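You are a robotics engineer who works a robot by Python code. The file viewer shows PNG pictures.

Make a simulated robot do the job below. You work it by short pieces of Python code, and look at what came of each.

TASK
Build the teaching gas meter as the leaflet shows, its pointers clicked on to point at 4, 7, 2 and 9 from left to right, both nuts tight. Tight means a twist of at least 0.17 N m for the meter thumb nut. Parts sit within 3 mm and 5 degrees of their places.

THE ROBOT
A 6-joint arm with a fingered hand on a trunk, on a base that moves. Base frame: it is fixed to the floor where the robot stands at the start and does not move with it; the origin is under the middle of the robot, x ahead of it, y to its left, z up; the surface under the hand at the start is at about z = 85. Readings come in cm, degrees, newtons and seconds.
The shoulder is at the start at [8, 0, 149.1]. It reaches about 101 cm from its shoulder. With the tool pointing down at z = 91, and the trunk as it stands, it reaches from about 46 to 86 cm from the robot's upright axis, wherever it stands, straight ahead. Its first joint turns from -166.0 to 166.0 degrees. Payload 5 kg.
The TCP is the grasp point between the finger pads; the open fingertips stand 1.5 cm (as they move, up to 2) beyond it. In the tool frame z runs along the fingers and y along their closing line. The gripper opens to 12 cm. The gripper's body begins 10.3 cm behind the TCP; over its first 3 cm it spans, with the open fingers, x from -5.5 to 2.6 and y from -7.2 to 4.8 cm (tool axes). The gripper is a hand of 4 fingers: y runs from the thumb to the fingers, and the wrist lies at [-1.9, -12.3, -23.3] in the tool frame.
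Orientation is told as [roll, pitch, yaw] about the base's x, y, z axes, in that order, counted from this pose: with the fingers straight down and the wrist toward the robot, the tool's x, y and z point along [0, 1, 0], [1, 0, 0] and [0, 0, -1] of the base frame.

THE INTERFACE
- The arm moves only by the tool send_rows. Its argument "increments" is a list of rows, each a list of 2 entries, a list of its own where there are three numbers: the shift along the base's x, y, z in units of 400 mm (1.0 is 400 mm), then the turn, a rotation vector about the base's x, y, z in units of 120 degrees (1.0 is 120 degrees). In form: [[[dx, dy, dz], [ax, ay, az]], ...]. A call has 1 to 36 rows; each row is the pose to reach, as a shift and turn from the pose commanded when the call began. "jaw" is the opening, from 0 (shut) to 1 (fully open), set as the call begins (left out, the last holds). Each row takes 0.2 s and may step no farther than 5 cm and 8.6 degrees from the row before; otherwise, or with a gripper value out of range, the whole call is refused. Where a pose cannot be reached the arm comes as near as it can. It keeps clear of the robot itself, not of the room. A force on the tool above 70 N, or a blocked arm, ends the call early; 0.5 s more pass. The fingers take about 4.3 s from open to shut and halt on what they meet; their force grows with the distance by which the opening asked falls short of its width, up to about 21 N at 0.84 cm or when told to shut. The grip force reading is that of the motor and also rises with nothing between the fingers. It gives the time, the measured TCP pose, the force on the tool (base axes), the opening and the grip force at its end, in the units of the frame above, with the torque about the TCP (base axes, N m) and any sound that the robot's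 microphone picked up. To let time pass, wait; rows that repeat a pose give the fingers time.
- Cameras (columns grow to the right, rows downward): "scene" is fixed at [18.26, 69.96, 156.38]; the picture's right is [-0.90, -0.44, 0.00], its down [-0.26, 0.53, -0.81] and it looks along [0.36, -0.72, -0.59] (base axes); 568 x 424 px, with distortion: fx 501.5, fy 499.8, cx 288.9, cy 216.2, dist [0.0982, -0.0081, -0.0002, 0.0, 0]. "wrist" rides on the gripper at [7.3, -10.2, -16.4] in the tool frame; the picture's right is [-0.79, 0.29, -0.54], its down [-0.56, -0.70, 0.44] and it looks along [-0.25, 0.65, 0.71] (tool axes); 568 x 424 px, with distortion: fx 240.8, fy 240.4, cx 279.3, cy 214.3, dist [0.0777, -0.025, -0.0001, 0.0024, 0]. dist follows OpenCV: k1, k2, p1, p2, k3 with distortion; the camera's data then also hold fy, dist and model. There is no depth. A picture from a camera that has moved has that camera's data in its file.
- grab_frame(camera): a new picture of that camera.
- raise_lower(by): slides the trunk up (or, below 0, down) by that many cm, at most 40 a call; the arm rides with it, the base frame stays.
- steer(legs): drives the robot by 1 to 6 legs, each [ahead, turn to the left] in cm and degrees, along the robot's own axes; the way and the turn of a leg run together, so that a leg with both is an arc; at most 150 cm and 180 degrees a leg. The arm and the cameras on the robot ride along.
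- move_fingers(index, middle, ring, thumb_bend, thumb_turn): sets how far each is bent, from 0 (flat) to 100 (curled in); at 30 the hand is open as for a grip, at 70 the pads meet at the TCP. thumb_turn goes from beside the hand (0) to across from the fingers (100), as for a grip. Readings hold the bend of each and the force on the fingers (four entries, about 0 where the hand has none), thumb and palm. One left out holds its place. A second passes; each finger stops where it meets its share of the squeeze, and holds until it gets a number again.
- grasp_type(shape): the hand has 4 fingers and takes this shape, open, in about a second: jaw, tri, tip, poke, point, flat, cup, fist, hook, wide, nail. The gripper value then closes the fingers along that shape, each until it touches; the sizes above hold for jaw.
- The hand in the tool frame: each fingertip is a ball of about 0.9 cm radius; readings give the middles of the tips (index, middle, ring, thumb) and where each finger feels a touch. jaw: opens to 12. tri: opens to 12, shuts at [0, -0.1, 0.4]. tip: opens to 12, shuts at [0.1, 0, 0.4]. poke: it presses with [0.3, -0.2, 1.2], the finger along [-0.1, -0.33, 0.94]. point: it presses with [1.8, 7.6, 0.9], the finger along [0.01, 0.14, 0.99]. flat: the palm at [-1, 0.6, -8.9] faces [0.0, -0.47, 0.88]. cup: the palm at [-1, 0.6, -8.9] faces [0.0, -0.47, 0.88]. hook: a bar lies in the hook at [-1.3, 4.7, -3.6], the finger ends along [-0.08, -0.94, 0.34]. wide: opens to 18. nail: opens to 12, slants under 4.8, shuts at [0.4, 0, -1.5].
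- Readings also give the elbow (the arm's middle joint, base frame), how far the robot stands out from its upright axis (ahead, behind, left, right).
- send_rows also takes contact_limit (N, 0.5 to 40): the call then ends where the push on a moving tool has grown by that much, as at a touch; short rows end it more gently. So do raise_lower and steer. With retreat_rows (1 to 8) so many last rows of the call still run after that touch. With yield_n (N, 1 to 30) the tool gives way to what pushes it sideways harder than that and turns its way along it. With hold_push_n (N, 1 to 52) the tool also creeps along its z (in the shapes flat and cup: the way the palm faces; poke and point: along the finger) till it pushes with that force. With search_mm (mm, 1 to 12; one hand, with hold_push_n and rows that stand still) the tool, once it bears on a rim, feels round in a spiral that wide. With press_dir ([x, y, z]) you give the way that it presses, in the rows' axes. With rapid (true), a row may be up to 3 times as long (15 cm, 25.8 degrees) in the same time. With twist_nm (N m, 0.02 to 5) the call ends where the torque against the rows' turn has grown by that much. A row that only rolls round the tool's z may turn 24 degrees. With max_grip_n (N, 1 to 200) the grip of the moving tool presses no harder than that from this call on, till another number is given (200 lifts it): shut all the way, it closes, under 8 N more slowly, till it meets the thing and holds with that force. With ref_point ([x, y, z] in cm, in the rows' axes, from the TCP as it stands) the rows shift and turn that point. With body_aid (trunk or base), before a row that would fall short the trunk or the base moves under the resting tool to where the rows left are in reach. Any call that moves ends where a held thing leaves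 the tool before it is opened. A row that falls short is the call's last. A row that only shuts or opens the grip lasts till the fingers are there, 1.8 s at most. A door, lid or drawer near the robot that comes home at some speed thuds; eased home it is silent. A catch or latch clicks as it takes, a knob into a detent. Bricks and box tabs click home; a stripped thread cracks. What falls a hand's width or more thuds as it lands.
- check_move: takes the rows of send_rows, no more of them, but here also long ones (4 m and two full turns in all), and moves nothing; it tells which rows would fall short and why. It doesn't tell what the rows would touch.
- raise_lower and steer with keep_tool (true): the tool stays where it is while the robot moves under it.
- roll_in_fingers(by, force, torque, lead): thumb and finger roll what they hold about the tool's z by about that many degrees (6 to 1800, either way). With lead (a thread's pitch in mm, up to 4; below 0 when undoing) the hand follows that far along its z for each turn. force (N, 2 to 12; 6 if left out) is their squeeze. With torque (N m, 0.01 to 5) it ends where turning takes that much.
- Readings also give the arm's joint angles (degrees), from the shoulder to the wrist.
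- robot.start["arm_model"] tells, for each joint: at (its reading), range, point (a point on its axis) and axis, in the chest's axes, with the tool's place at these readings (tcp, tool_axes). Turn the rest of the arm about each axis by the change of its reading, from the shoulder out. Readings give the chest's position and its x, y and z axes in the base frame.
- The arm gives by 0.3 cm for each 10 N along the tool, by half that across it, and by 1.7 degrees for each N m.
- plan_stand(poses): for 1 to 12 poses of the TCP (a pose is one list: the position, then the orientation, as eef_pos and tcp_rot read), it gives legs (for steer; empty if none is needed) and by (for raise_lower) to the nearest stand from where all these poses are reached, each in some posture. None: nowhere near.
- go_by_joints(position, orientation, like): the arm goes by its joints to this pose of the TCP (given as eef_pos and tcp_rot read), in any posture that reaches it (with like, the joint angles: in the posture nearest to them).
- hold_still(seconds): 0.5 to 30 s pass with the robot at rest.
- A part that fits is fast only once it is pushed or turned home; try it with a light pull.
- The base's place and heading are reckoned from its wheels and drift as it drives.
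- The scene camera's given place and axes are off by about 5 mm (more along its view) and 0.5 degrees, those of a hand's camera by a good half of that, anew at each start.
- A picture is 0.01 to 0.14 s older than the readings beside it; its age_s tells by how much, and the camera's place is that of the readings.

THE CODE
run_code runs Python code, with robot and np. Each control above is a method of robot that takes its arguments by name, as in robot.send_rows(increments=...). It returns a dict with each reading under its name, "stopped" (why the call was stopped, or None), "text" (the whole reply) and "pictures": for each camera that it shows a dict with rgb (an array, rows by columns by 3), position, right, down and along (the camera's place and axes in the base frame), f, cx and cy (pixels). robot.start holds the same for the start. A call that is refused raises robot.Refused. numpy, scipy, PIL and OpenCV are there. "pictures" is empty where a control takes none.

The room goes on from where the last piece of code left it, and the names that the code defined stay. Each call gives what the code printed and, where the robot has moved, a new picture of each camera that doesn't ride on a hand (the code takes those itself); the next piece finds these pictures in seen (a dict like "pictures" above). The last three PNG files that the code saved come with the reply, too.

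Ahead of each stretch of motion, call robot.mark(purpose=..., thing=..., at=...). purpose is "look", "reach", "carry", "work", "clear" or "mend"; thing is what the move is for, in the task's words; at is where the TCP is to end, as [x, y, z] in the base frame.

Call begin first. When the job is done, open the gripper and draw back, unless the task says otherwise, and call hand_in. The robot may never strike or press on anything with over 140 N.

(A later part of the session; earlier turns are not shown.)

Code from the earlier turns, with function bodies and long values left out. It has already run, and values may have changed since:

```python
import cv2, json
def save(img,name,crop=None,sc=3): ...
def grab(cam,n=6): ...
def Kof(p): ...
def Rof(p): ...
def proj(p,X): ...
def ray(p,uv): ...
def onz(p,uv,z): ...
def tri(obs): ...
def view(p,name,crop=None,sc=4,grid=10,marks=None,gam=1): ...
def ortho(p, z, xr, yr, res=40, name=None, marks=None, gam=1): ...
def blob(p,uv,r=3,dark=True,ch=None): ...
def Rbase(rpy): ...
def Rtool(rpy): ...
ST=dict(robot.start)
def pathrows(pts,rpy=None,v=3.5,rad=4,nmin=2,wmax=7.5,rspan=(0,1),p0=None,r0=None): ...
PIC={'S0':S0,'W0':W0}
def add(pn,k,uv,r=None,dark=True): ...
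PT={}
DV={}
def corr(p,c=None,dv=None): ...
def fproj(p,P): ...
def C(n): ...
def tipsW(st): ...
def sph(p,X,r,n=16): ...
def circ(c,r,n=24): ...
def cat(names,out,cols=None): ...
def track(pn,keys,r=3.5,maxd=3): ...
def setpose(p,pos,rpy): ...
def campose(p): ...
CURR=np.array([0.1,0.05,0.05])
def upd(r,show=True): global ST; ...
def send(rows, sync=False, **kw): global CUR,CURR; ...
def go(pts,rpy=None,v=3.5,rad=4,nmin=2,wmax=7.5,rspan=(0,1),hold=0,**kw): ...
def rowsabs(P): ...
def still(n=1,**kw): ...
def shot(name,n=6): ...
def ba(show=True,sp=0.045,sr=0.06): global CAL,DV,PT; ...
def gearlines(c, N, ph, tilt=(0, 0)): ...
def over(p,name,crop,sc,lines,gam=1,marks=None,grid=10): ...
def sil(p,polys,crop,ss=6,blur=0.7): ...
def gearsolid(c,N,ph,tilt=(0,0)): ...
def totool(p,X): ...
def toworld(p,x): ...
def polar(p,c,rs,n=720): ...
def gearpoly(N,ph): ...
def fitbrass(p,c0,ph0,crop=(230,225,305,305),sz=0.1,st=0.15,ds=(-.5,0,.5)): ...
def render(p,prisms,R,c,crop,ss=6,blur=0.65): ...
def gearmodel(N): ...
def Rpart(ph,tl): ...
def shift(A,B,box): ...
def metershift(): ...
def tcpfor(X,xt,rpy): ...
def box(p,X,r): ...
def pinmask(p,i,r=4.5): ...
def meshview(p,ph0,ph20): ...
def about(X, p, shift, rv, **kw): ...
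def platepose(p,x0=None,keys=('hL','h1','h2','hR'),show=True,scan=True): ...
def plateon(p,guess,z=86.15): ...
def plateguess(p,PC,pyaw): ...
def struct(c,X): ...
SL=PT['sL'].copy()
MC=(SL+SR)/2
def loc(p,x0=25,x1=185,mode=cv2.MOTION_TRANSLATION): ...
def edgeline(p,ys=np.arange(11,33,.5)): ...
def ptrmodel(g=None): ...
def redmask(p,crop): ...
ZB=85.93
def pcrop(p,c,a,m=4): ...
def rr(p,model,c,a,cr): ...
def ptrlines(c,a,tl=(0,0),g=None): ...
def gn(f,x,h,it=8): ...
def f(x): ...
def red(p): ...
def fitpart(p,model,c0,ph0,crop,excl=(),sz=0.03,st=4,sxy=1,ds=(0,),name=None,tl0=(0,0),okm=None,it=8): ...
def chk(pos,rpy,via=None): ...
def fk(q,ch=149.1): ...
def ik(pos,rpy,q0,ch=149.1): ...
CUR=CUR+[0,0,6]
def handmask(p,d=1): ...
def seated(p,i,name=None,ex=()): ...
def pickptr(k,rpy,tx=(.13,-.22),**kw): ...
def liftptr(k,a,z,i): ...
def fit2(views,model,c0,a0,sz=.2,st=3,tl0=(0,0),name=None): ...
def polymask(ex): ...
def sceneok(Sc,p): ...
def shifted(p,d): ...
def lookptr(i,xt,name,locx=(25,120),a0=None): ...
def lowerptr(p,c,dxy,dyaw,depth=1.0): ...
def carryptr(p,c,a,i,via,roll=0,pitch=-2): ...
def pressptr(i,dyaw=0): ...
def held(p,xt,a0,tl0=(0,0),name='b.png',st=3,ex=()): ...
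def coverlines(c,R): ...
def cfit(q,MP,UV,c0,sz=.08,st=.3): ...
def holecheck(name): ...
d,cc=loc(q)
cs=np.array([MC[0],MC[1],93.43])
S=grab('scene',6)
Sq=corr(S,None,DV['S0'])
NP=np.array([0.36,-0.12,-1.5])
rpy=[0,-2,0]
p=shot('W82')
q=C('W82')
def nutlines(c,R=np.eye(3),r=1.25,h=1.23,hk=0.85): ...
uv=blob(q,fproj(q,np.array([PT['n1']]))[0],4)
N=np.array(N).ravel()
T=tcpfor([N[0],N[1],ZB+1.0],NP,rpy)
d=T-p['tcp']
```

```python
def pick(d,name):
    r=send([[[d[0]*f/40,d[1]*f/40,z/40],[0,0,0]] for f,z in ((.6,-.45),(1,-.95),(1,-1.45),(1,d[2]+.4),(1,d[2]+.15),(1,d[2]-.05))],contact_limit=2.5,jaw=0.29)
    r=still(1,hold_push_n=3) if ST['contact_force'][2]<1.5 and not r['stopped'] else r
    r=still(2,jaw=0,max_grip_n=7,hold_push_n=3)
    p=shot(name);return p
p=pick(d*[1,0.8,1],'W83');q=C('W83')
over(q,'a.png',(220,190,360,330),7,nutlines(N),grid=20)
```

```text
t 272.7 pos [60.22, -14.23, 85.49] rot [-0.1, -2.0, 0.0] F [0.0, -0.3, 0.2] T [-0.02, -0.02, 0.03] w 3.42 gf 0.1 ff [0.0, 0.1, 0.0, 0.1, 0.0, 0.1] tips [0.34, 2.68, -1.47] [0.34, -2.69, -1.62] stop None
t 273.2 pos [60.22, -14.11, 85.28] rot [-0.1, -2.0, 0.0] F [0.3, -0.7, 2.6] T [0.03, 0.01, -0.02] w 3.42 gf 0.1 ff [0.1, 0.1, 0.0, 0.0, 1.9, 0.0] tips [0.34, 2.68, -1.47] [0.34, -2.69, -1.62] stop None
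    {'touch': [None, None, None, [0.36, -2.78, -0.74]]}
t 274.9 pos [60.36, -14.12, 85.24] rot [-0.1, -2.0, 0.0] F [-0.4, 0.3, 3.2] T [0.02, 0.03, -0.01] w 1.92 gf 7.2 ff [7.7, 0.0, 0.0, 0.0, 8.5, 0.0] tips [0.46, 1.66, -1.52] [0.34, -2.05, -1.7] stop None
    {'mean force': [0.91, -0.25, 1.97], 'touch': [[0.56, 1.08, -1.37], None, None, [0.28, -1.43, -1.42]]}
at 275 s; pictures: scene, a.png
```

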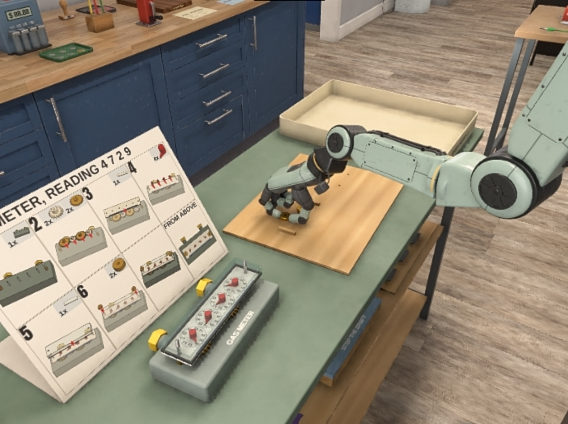

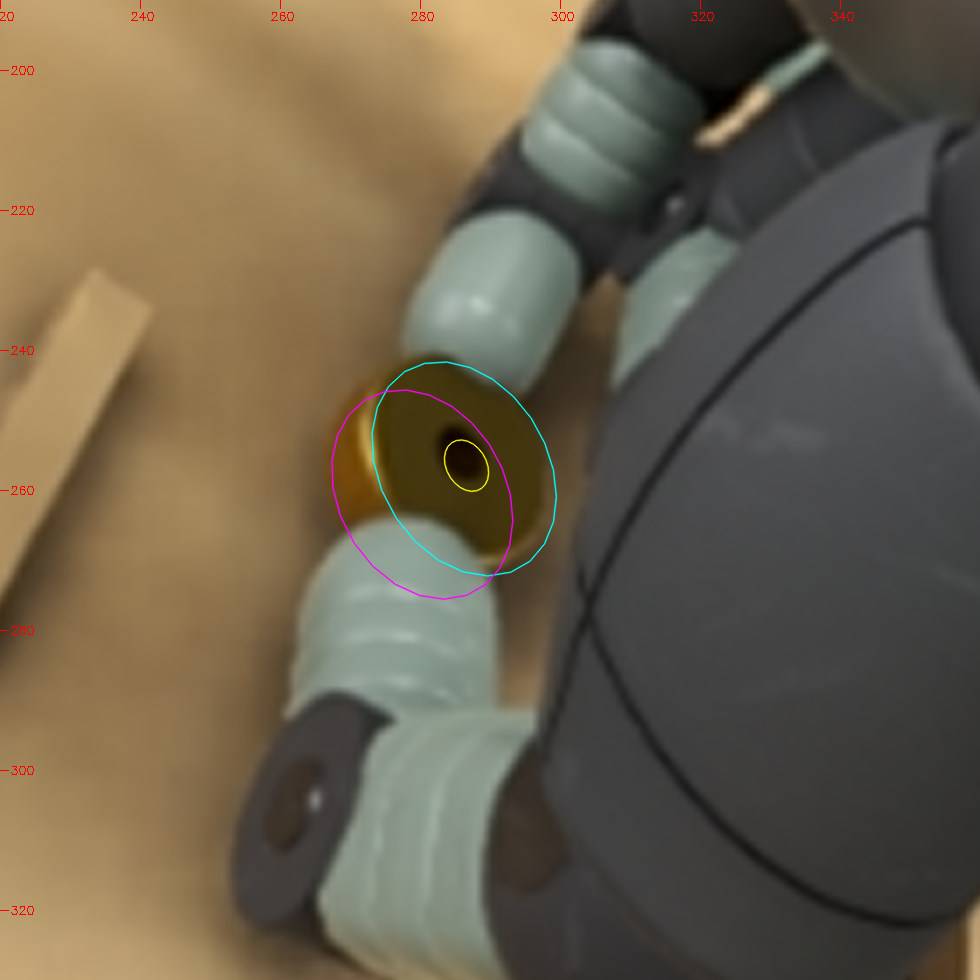

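```python
uv=blob(q,[286,255],4);N=np.array(onz(q,uv,87.16)).ravel();NT=totool(q,N);print(uv,NT)
T=tcpfor(SL+[0,0,1.23],NT,rpy);print(T)
robot.mark(purpose='carry',thing='first thumb nut',at=T.round(2).tolist())
r=send([[[0,0,z/40],[0,0,0]] for z in (.4,1.1,1.9,2.7)])
p=shot('W84');q=C('W84');print(blob(q,[286,255],4))
over(q,'a.png',(220,190,360,330),7,nutlines(toworld(q,NT)),grid=20)
```

```text
[285.5798545  254.29649061] [ 0.41360412 -0.15496981 -1.9149607 ]
[56.21528487 31.58882433 94.19025249]
t 276.2 pos [60.08, -14.13, 87.69] rot [-0.1, -2.0, 0.0] F [-1.2, 0.4, -0.2] T [-0.02, -0.02, -0.01] w 1.84 gf 7.1 ff [6.9, 0.0, 0.0, 0.0, 6.9, 0.0] tips [0.39, 1.66, -1.52] [0.34, -2.05, -1.7] stop None
    {'touch': [[0.44, 1.16, -1.45], None, None, [0.3, -1.26, -1.61]]}
[285.16358617 253.60345747]
at 276 s; pictures: scene, a.png
```

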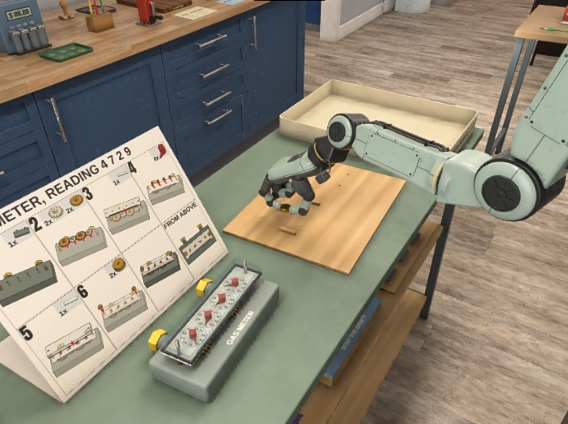

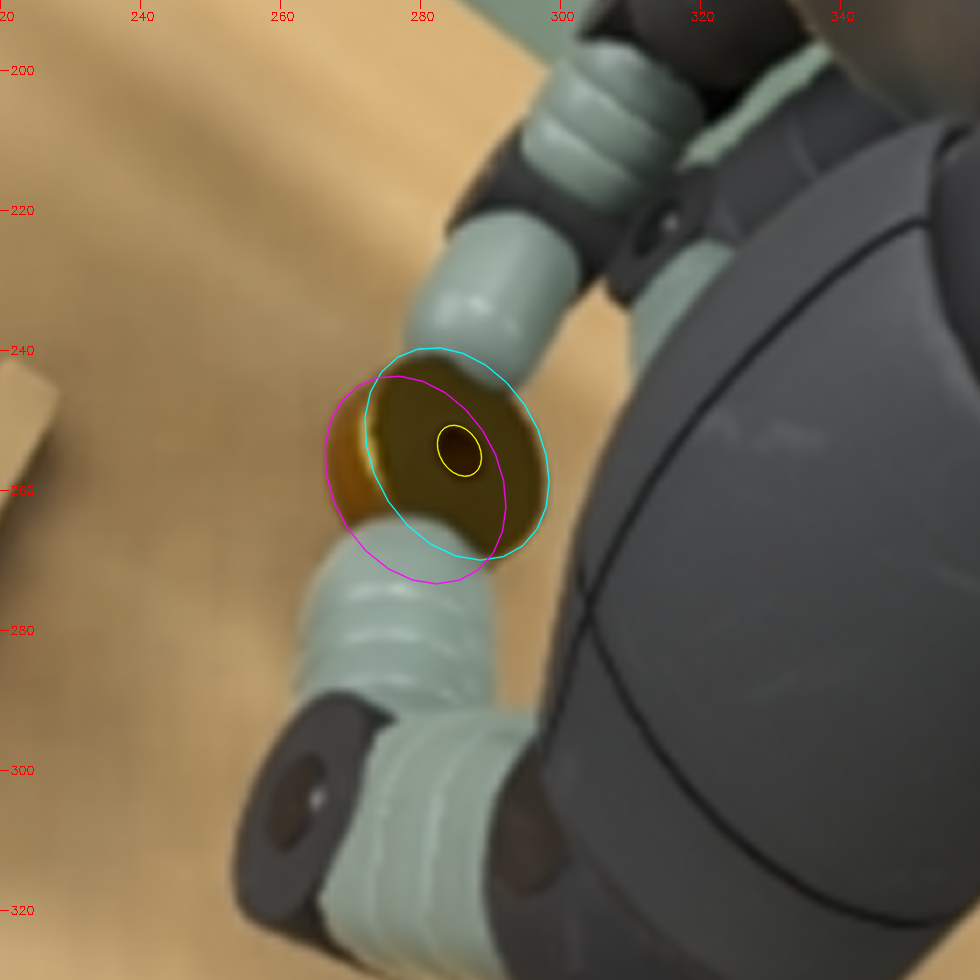

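```python
r=go([CUR+[0,0,3],[58.5,-1,97.6],T+[0,0,3.4],T+[0,0,1.8]],rpy,v=3.5,rad=5)
def nutcheck(name,stud,NTz=-1.92,txt=True):
    p=shot(name);q=C(name)
    try:
        d,cc=loc(q);print('loc',d,cc)
    except Exception as e: print('no text')
    uv=blob(q,fproj(q,np.array([toworld(q,NT)]))[0],4)
    zc=toworld(q,NT)[2];N=np.array(onz(q,uv,zc)).ravel();print('uv',uv,'nut-stud',(N-stud).round(2))
    over(q,'a.png',(220,200,360,340),7,nutlines(N)+[circ(stud,.3)],grid=20)
    return q,N
q,N=nutcheck('W85',SL)
view(q,'b.png',None,2,grid=40)
S=grab('scene',6);Sq=corr(S,None,DV['S0'])
over(Sq,'c.png',(140,290,220,370),12,nutlines(N)+[circ(SL,.3)])
```

```text
t 280.7 pos [56.27, 31.6, 95.99] rot [-0.2, -2.0, 0.0] F [0.5, 0.8, 0.4] T [-0.01, 0.01, 0.02] w 1.84 gf 7.3 ff [6.8, 0.0, 0.1, 0.1, 6.8, 0.0] tips [0.39, 1.74, -1.34] [0.34, -2.05, -1.7] stop None
    {'touch': [[0.38, 1.0, -1.52], None, None, [0.31, -1.32, -1.58]]}
loc [ 0.1   -0.039] 0.984
uv [285.46948769 254.47991012] nut-stud [ 0.05 -0.05  3.1 ]
at 281 s; pictures: scene, a.png, b.png, c.png
```

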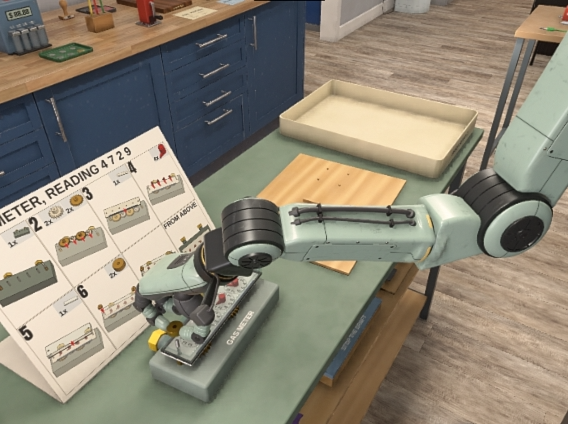

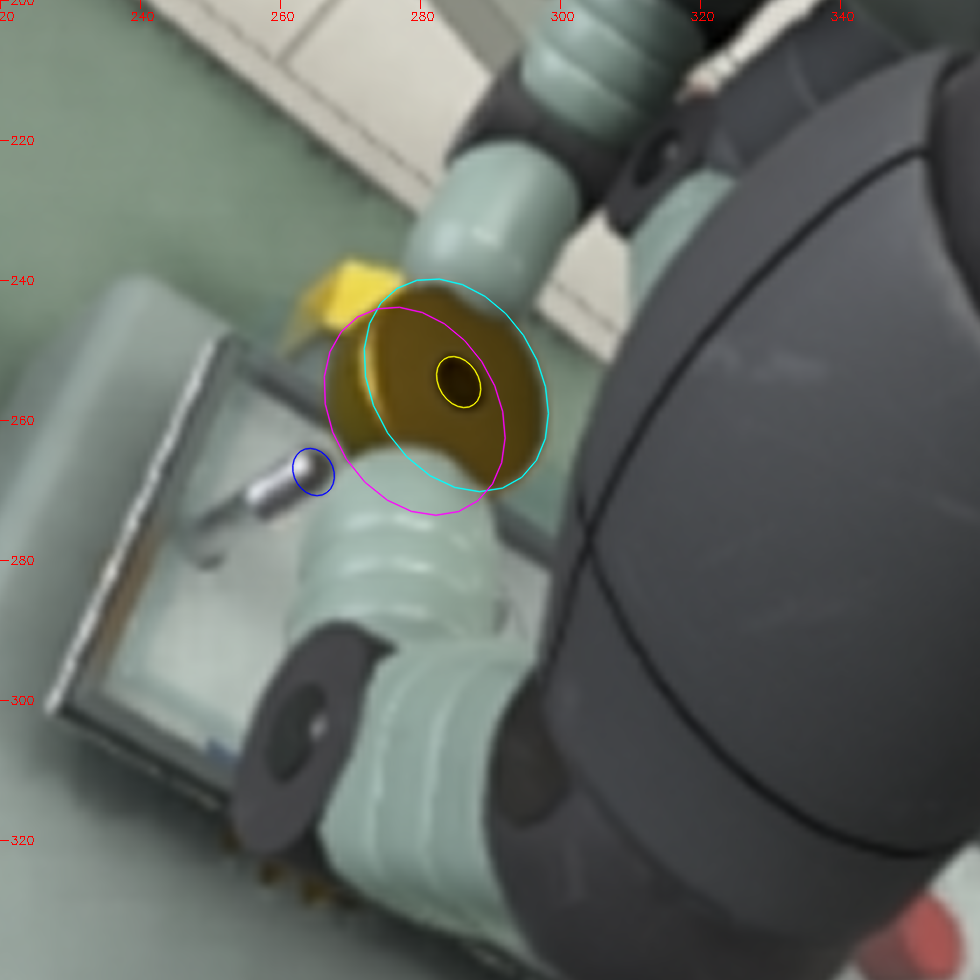

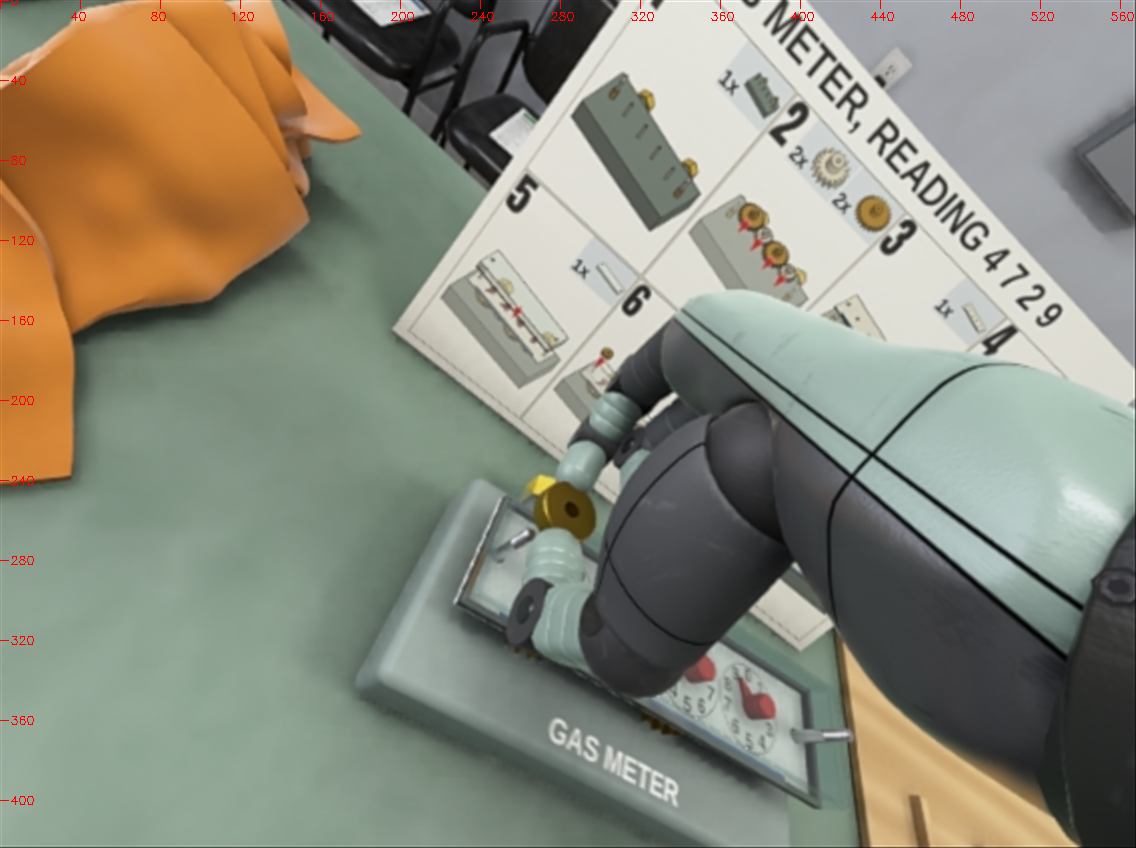

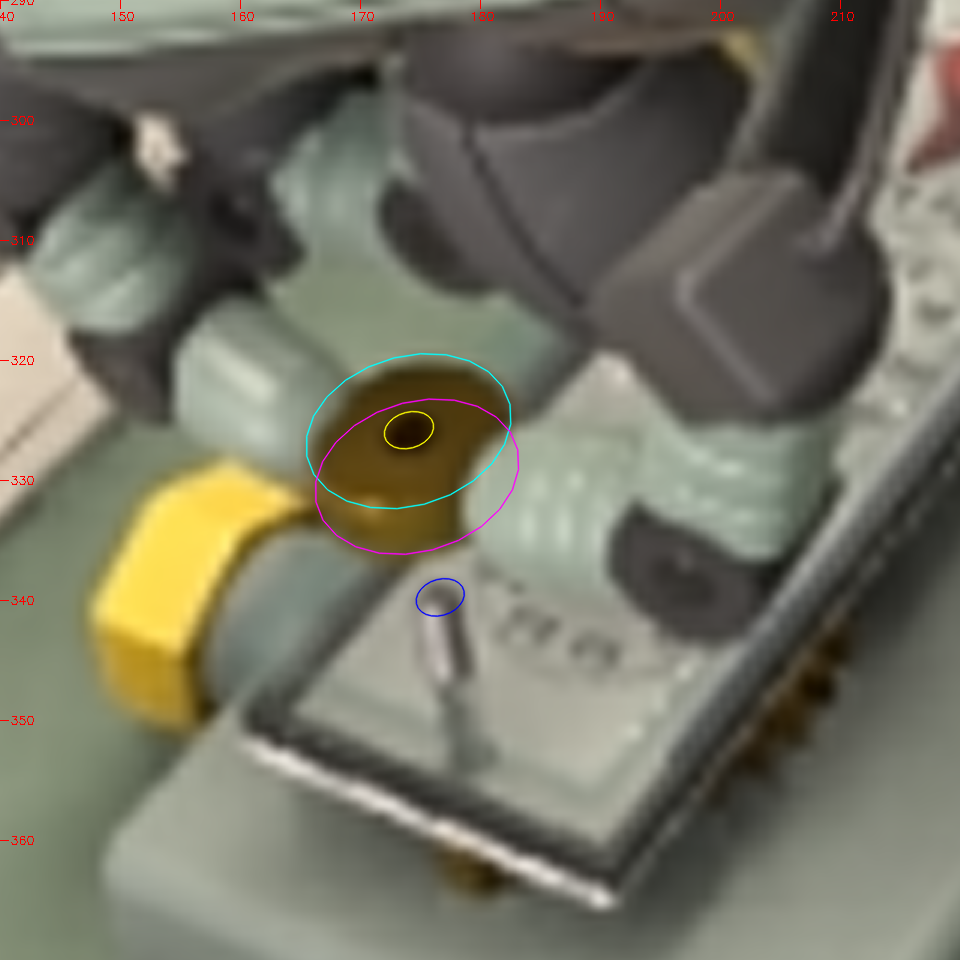

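```python
dx,dy=0.02,0.05
r=send([[[dx/40,dy/40,-z/40],[0,0,0]] for z in (.4,.9,1.3,1.55,1.7,1.85,2.0,2.15,2.3,2.45,2.6,2.75)],contact_limit=2)
q,N=nutcheck('W86',SL)
def scenenut(N,stud,crop,name='c.png'):
    S=grab('scene',8);Sq=corr(S,None,DV['S0'])
    over(Sq,name,crop,12,nutlines(N)+[circ(stud,.3)]);return Sq
Sq=scenenut(N,SL,(140,290,220,370))
```

```text
t 283.4 pos [56.25, 31.76, 93.66] rot [0.0, -2.1, 0.0] F [-2.1, -0.2, -1.3] T [-0.01, -0.06, 0.02] w 1.84 gf 6.7 ff [6.5, 0.0, 0.0, 0.0, 8.0, 0.0] tips [0.53, 1.69, -1.54] [0.34, -2.05, -1.7] stop stopped in row 11: the force on the tool changed by as much as was asked; the commanded pose now lies on the row's line, as far along as the tool got
    {'touch': [[0.37, 1.02, -1.5], None, None, [0.27, -1.26, -1.67]], 'stopped in row 11': "the force on the tool changed by as much as was asked; the commanded pose now lies on the row's line, as far along as the tool got"}
loc [0.067 0.086] 0.982
uv [285.68970035 254.9334529 ] nut-stud [-0.01  0.11  0.66]
at 283 s; pictures: scene, a.png, c.png
```

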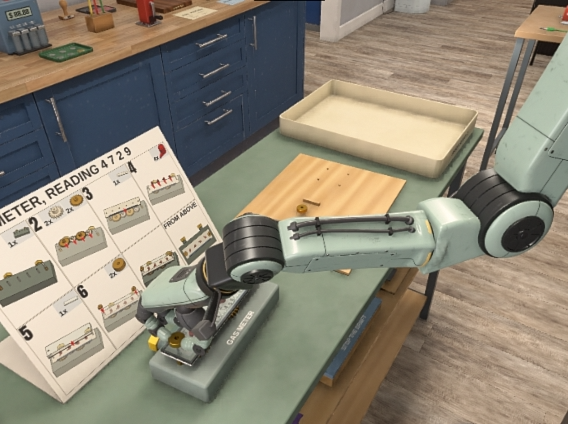

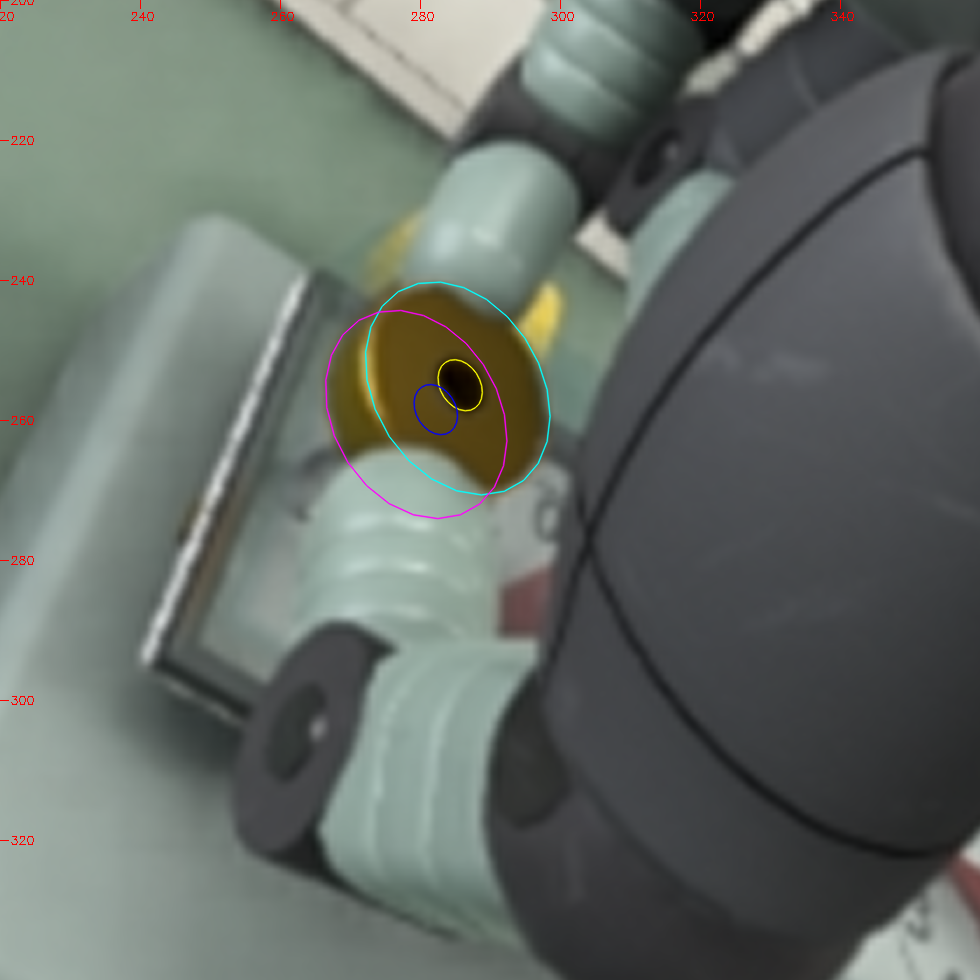

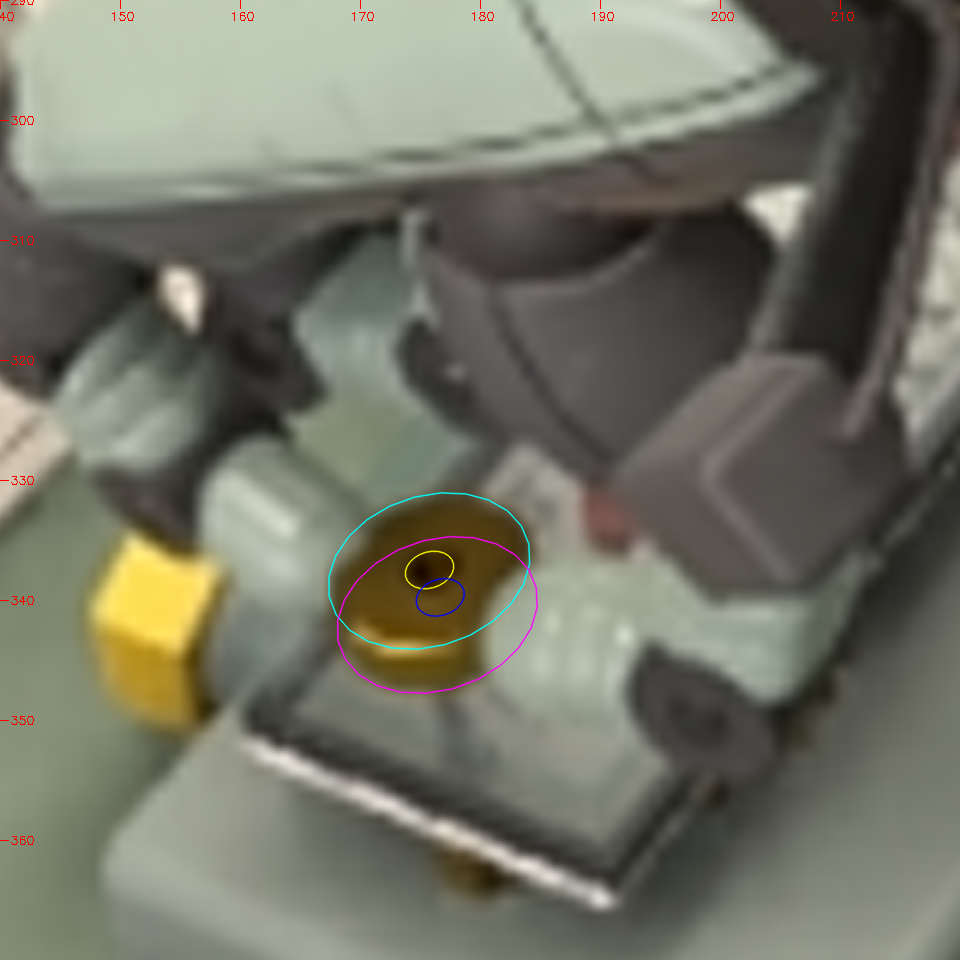

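```python
robot.mark(purpose='work',thing='first thumb nut',at=[56.2,31.7,92.8])
r=send([[[-0.05/40,0,0],[0,0,0]]]*4,hold_push_n=2)
q,N=nutcheck('W87',SL);Sq=scenenut(N,SL,(140,290,220,370))
```

```text
t 284.4 pos [56.15, 31.65, 93.69] rot [0.0, -2.1, 0.0] F [-0.6, -0.3, 2.0] T [0.01, 0.02, 0.01] w 1.87 gf 6.9 ff [7.2, 0.0, 0.1, 0.0, 7.7, 0.0] tips [0.53, 1.69, -1.54] [0.34, -2.05, -1.7] stop None
    {'mean force': [-1.12, -0.62, 1.14], 'touch': [[0.45, 1.13, -1.57], None, None, [0.29, -1.31, -1.7]]}
loc [ 0.029 -0.077] 0.983
uv [286.04985157 254.69610146] nut-stud [-0.05 -0.01  0.68]
at 284 s; pictures: scene, a.png, c.png
```

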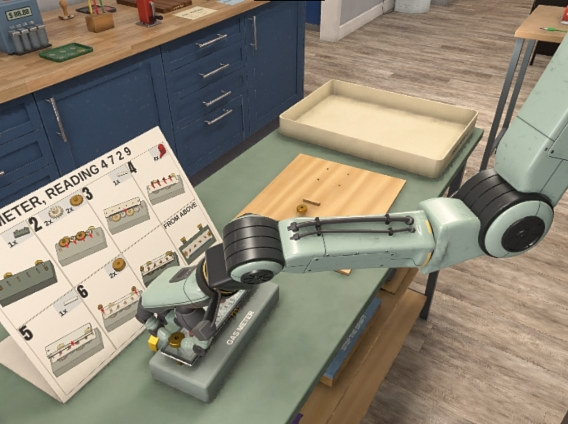

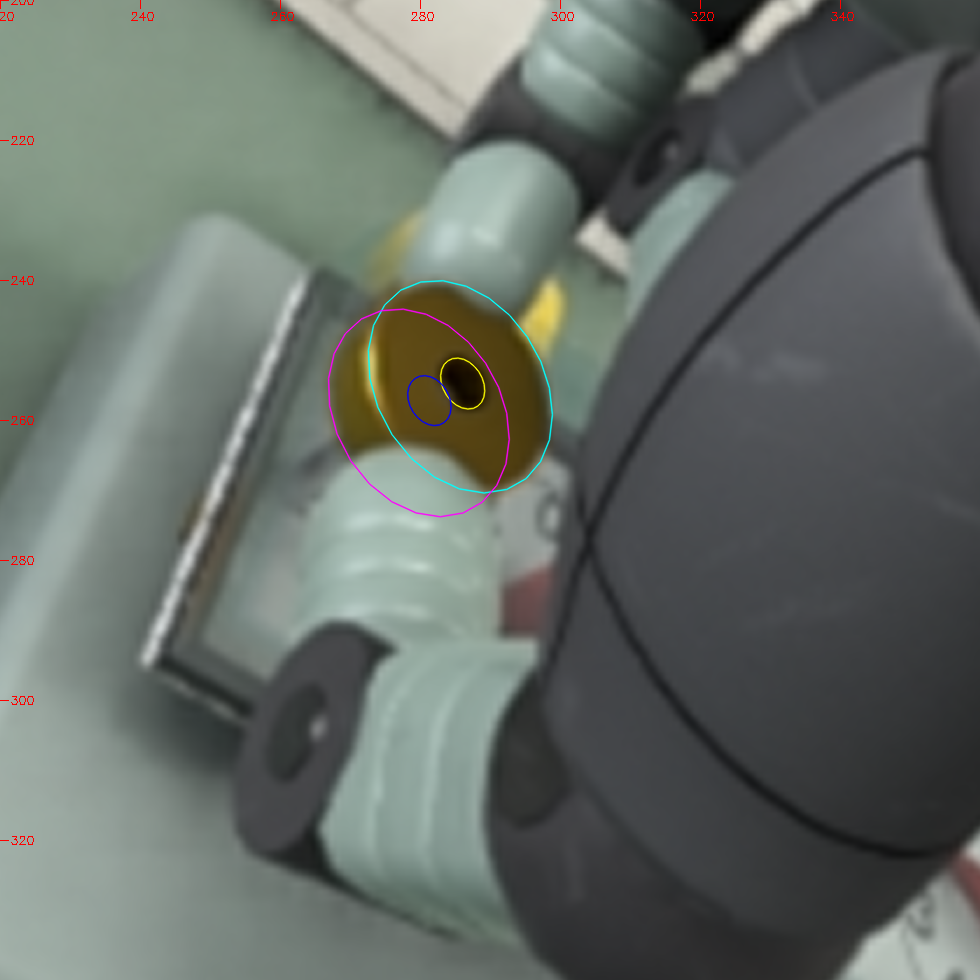

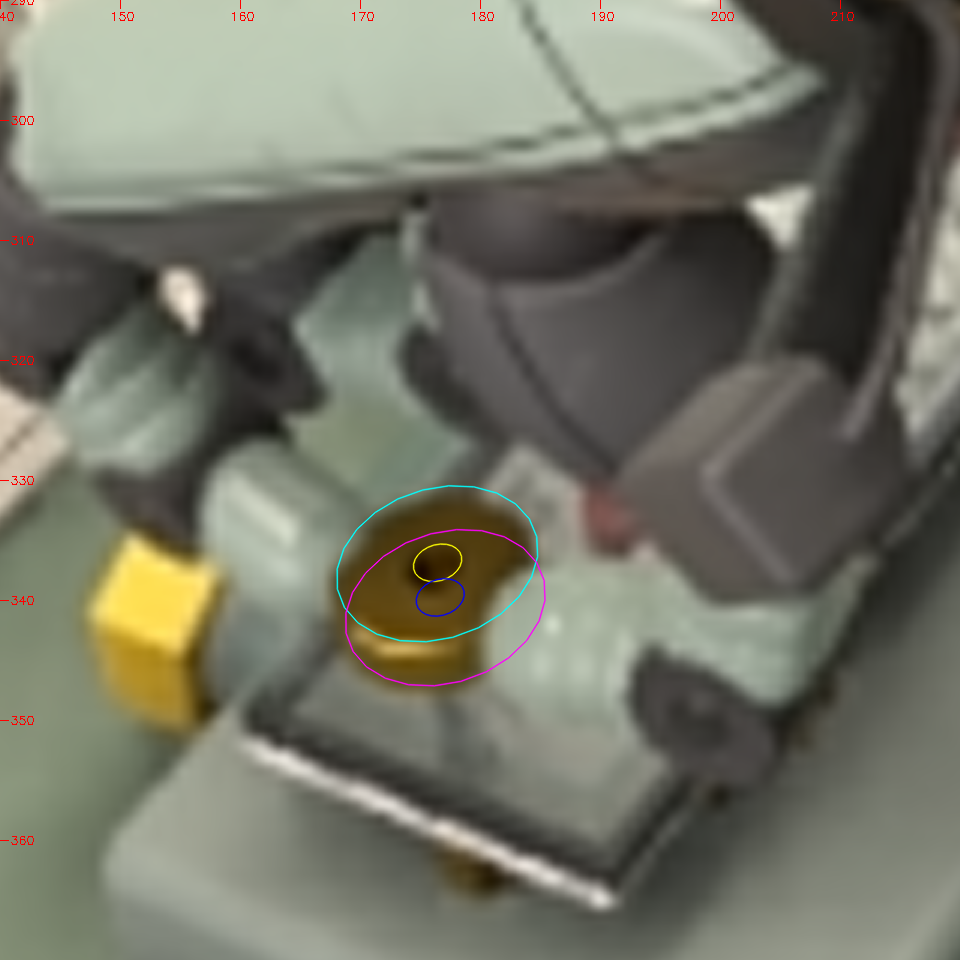

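```python
SN0=Sq
def roll(**kw):
    global CUR,CURR
    r=upd(robot.roll_in_fingers(**kw));CUR=np.array(r['eef_pos'],float);CURR=np.array(r['tcp_rot'],float);return r
r=roll(by=360,lead=1.5,torque=0.2,force=6)
print(r['text'][:600])
q,N=nutcheck('W88',SL);Sq=scenenut(SL+[0,0,0.6],SL,(140,290,220,370))
```

```text
t 306.9 pos [56.18, 31.74, 93.29] rot [-0.1, -2.0, 0.0] F [-0.1, -0.3, 0.3] T [0.0, 0.01, 0.01] w 2.58 gf 0.1 ff [0.0, 0.1, 0.0, 0.0, 0.1, 0.0] tips [0.96, 2.17, -1.4] [-0.18, -2.25, -1.67] stop None
    {'fingers rolled': 360.0, 'strokes': 11}
t: 306.9
eef_pos: [56.18, 31.74, 93.29]
tcp_rot: [-0.1, -2.0, 0.0]
contact_force: [-0.1, -0.3, 0.3]
ft_torque: [0.0, 0.01, 0.01]
width: 2.58
grasp_force: 0.1
shape: nail
bend: [72.0, 96.0, 98.0, 48.0, 100.0]
finger forces: [0.0, 0.1, 0.0, 0.0, 0.1, 0.0]
fingertips: [[0.96, 2.17, -1.4], [-1.2, -0.3, -6.12], [-3.27, -0.71, -7.07], [-0.18, -2.25, -1.67]]
joint angles: [-40.3, 11.3, 0.0, 85.5, -26.2, -67.4, 44.0]
elbow: [16.93, 7.4, 115.73]
trunk travel left (down, up): [-83.0, 1.0]
robot x, y, heading: [0.05, 0.17, -0.2]
stands out: [63.3, 29.6, 40.7, 33.8]
chest position: [-0.06, 0.02, 155.01]
c
loc [0.039 0.102] 0.983
uv [286.43796538 252.62005965] nut-stud [0.16 0.11 0.32]
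at 307 s; pictures: scene, a.png, c.png
```

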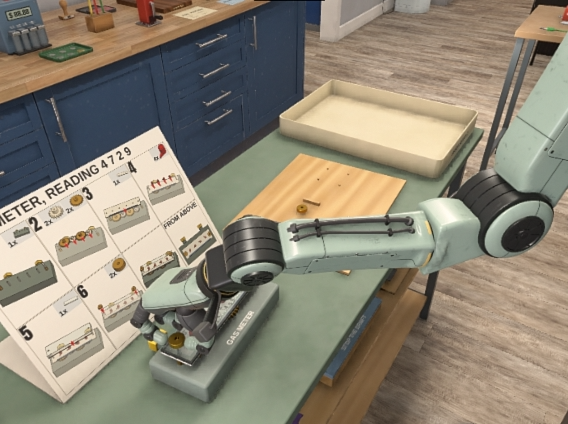

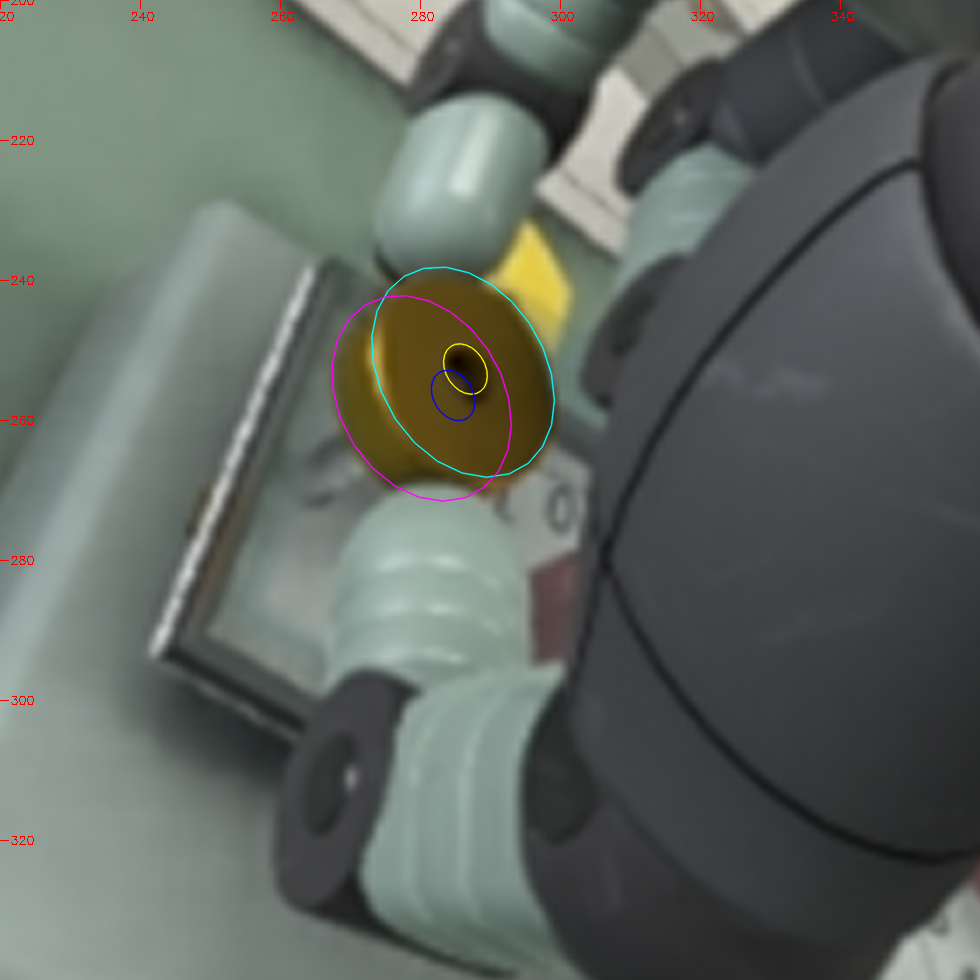

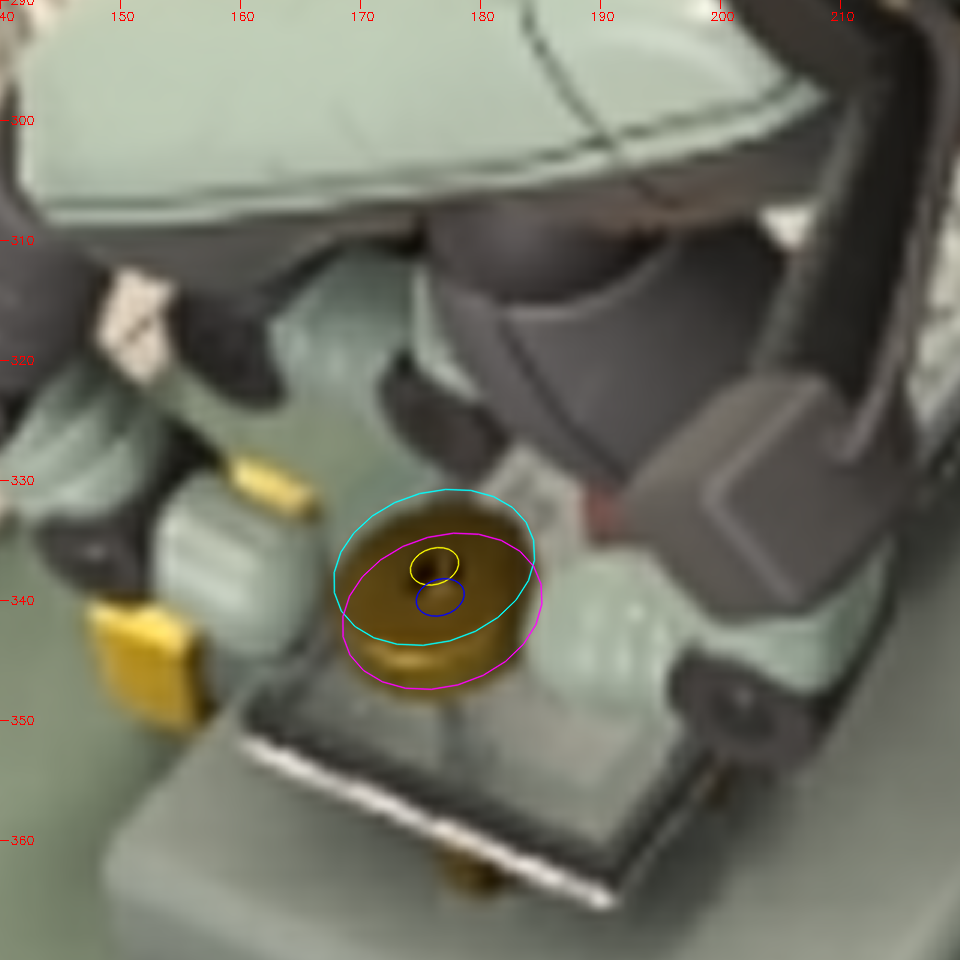

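```python
from scipy.ndimage import map_coordinates
def nutz(Sq,stud,r=1.2,hk=0.9,show=True):
    g=Sq['rgb'].astype(float)[:,:,2]
    v=np.array(stud)-Sq['position'];a0=np.arctan2(v[1],v[0]);out=[]
    zs=np.arange(-1.2,1.6,0.02)
    for a,dz,sg in((a0,0,1),(a0+np.pi,-hk,-1)):
        A=a+np.radians(np.linspace(-30,30,15));pr=[]
        for z in zs:
            uv=fproj(Sq,np.c_[stud[0]+r*np.cos(A),stud[1]+r*np.sin(A),np.full(15,stud[2]+z+dz)])
            pr.append(map_coordinates(g,[uv[:,1],uv[:,0]],order=1).mean())
        d=np.gradient(cv2.GaussianBlur(np.array(pr)[None],(0,0),5).ravel())*sg;i=d.argmax();w=np.clip(d-0.6*d[i],0,None)*(abs(zs-zs[i])<.4)
        out.append((w*zs).sum()/w.sum())
    if show: print('nut top over stud top',np.round(out,3),round(np.mean(out),3))
    return np.mean(out)
nutz(SN0,SL);SN1=Sq;z1=nutz(SN1,SL)
for k in('W86','W87','W88'):
    qq=C(k);d,cc=loc(qq);print(k,PIC[k]['tcp'],d)
over(q,'a.png',(240,220,330,310),10,nutlines(SL+[0,0,z1],r=1.2,hk=.9),grid=20)
print(ST['text'][600:])
```

```text
nut top over stud top [0.552 0.567] 0.559
nut top over stud top [0.407 0.396] 0.401
W86 [56.24817422 31.72703991 93.6178013 ] [0.067 0.086]
W87 [56.17588562 31.62720159 93.64001492] [ 0.029 -0.077]
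W88 [56.19587937 31.72227876 93.28116955] [0.039 0.102]
hest axes: [[1.0, 0.0, 0.0], [0.0, 1.0, -0.0001], [0.0, 0.0001, 1.0]]
fingers rolled: 360.0
strokes: 11
at 307 s; pictures: a.png
```

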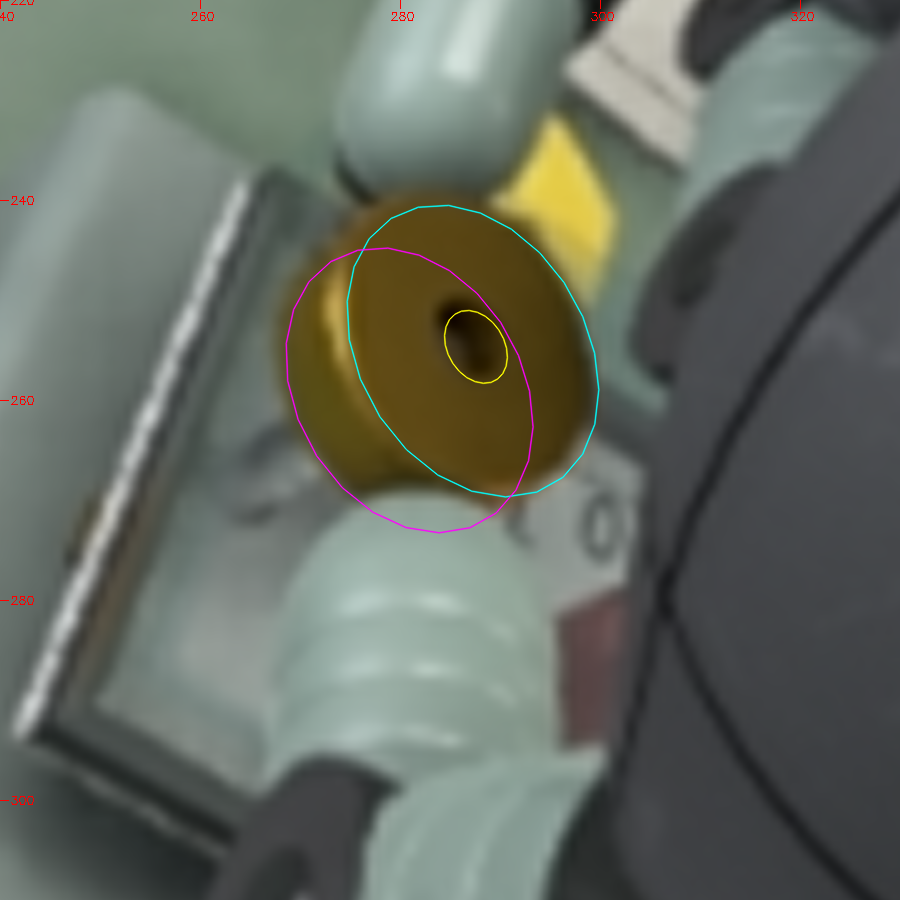

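```python
r=roll(by=1000,lead=0.6,torque=0.24,force=6)
print(r['text'][600:])
p=shot('W89');q=C('W89')
S=grab('scene',8);Sq=corr(S,None,DV['S0']);z1=nutz(Sq,SL)
over(q,'a.png',(230,210,340,320),9,nutlines(SL+[0,0,z1],r=1.2,hk=.9),grid=20)
view(Sq,'c.png',(140,290,220,370),12)
```

```text
t 392.6 pos [55.8, 33.36, 92.26] rot [0.6, -3.2, 7.3] F [-4.6, -2.2, 10.6] T [-0.08, -0.24, -0.06] w 7.19 gf 0.1 ff [0.0, 9.9, 0.0, 0.0, 0.0, 0.0] tips [0.02, 4.56, 0.5] [0.05, -4.73, 0.28] stop the twist at the wrist rose to the torque asked for
    {'mean force': [-3.12, -0.65, 4.93], 'touch': [None, [-1.28, 1.07, -2.66], None, None], 'fingers rolled': 982.0, 'strokes': 27}
tands out: [62.4, 29.6, 40.6, 33.8]
chest position: [-0.13, -0.03, 155.15]
chest axes: [[1.0, 0.0001, 0.0013], [-0.0001, 1.0, 0.0005], [-0.0013, -0.0005, 1.0]]
fingers rolled: 982.0
strokes: 27
stopped: the twist at the wrist rose to the torque asked for
nut top over stud top [-0.91   0.117] -0.396
at 393 s; pictures: scene, a.png, c.png
```

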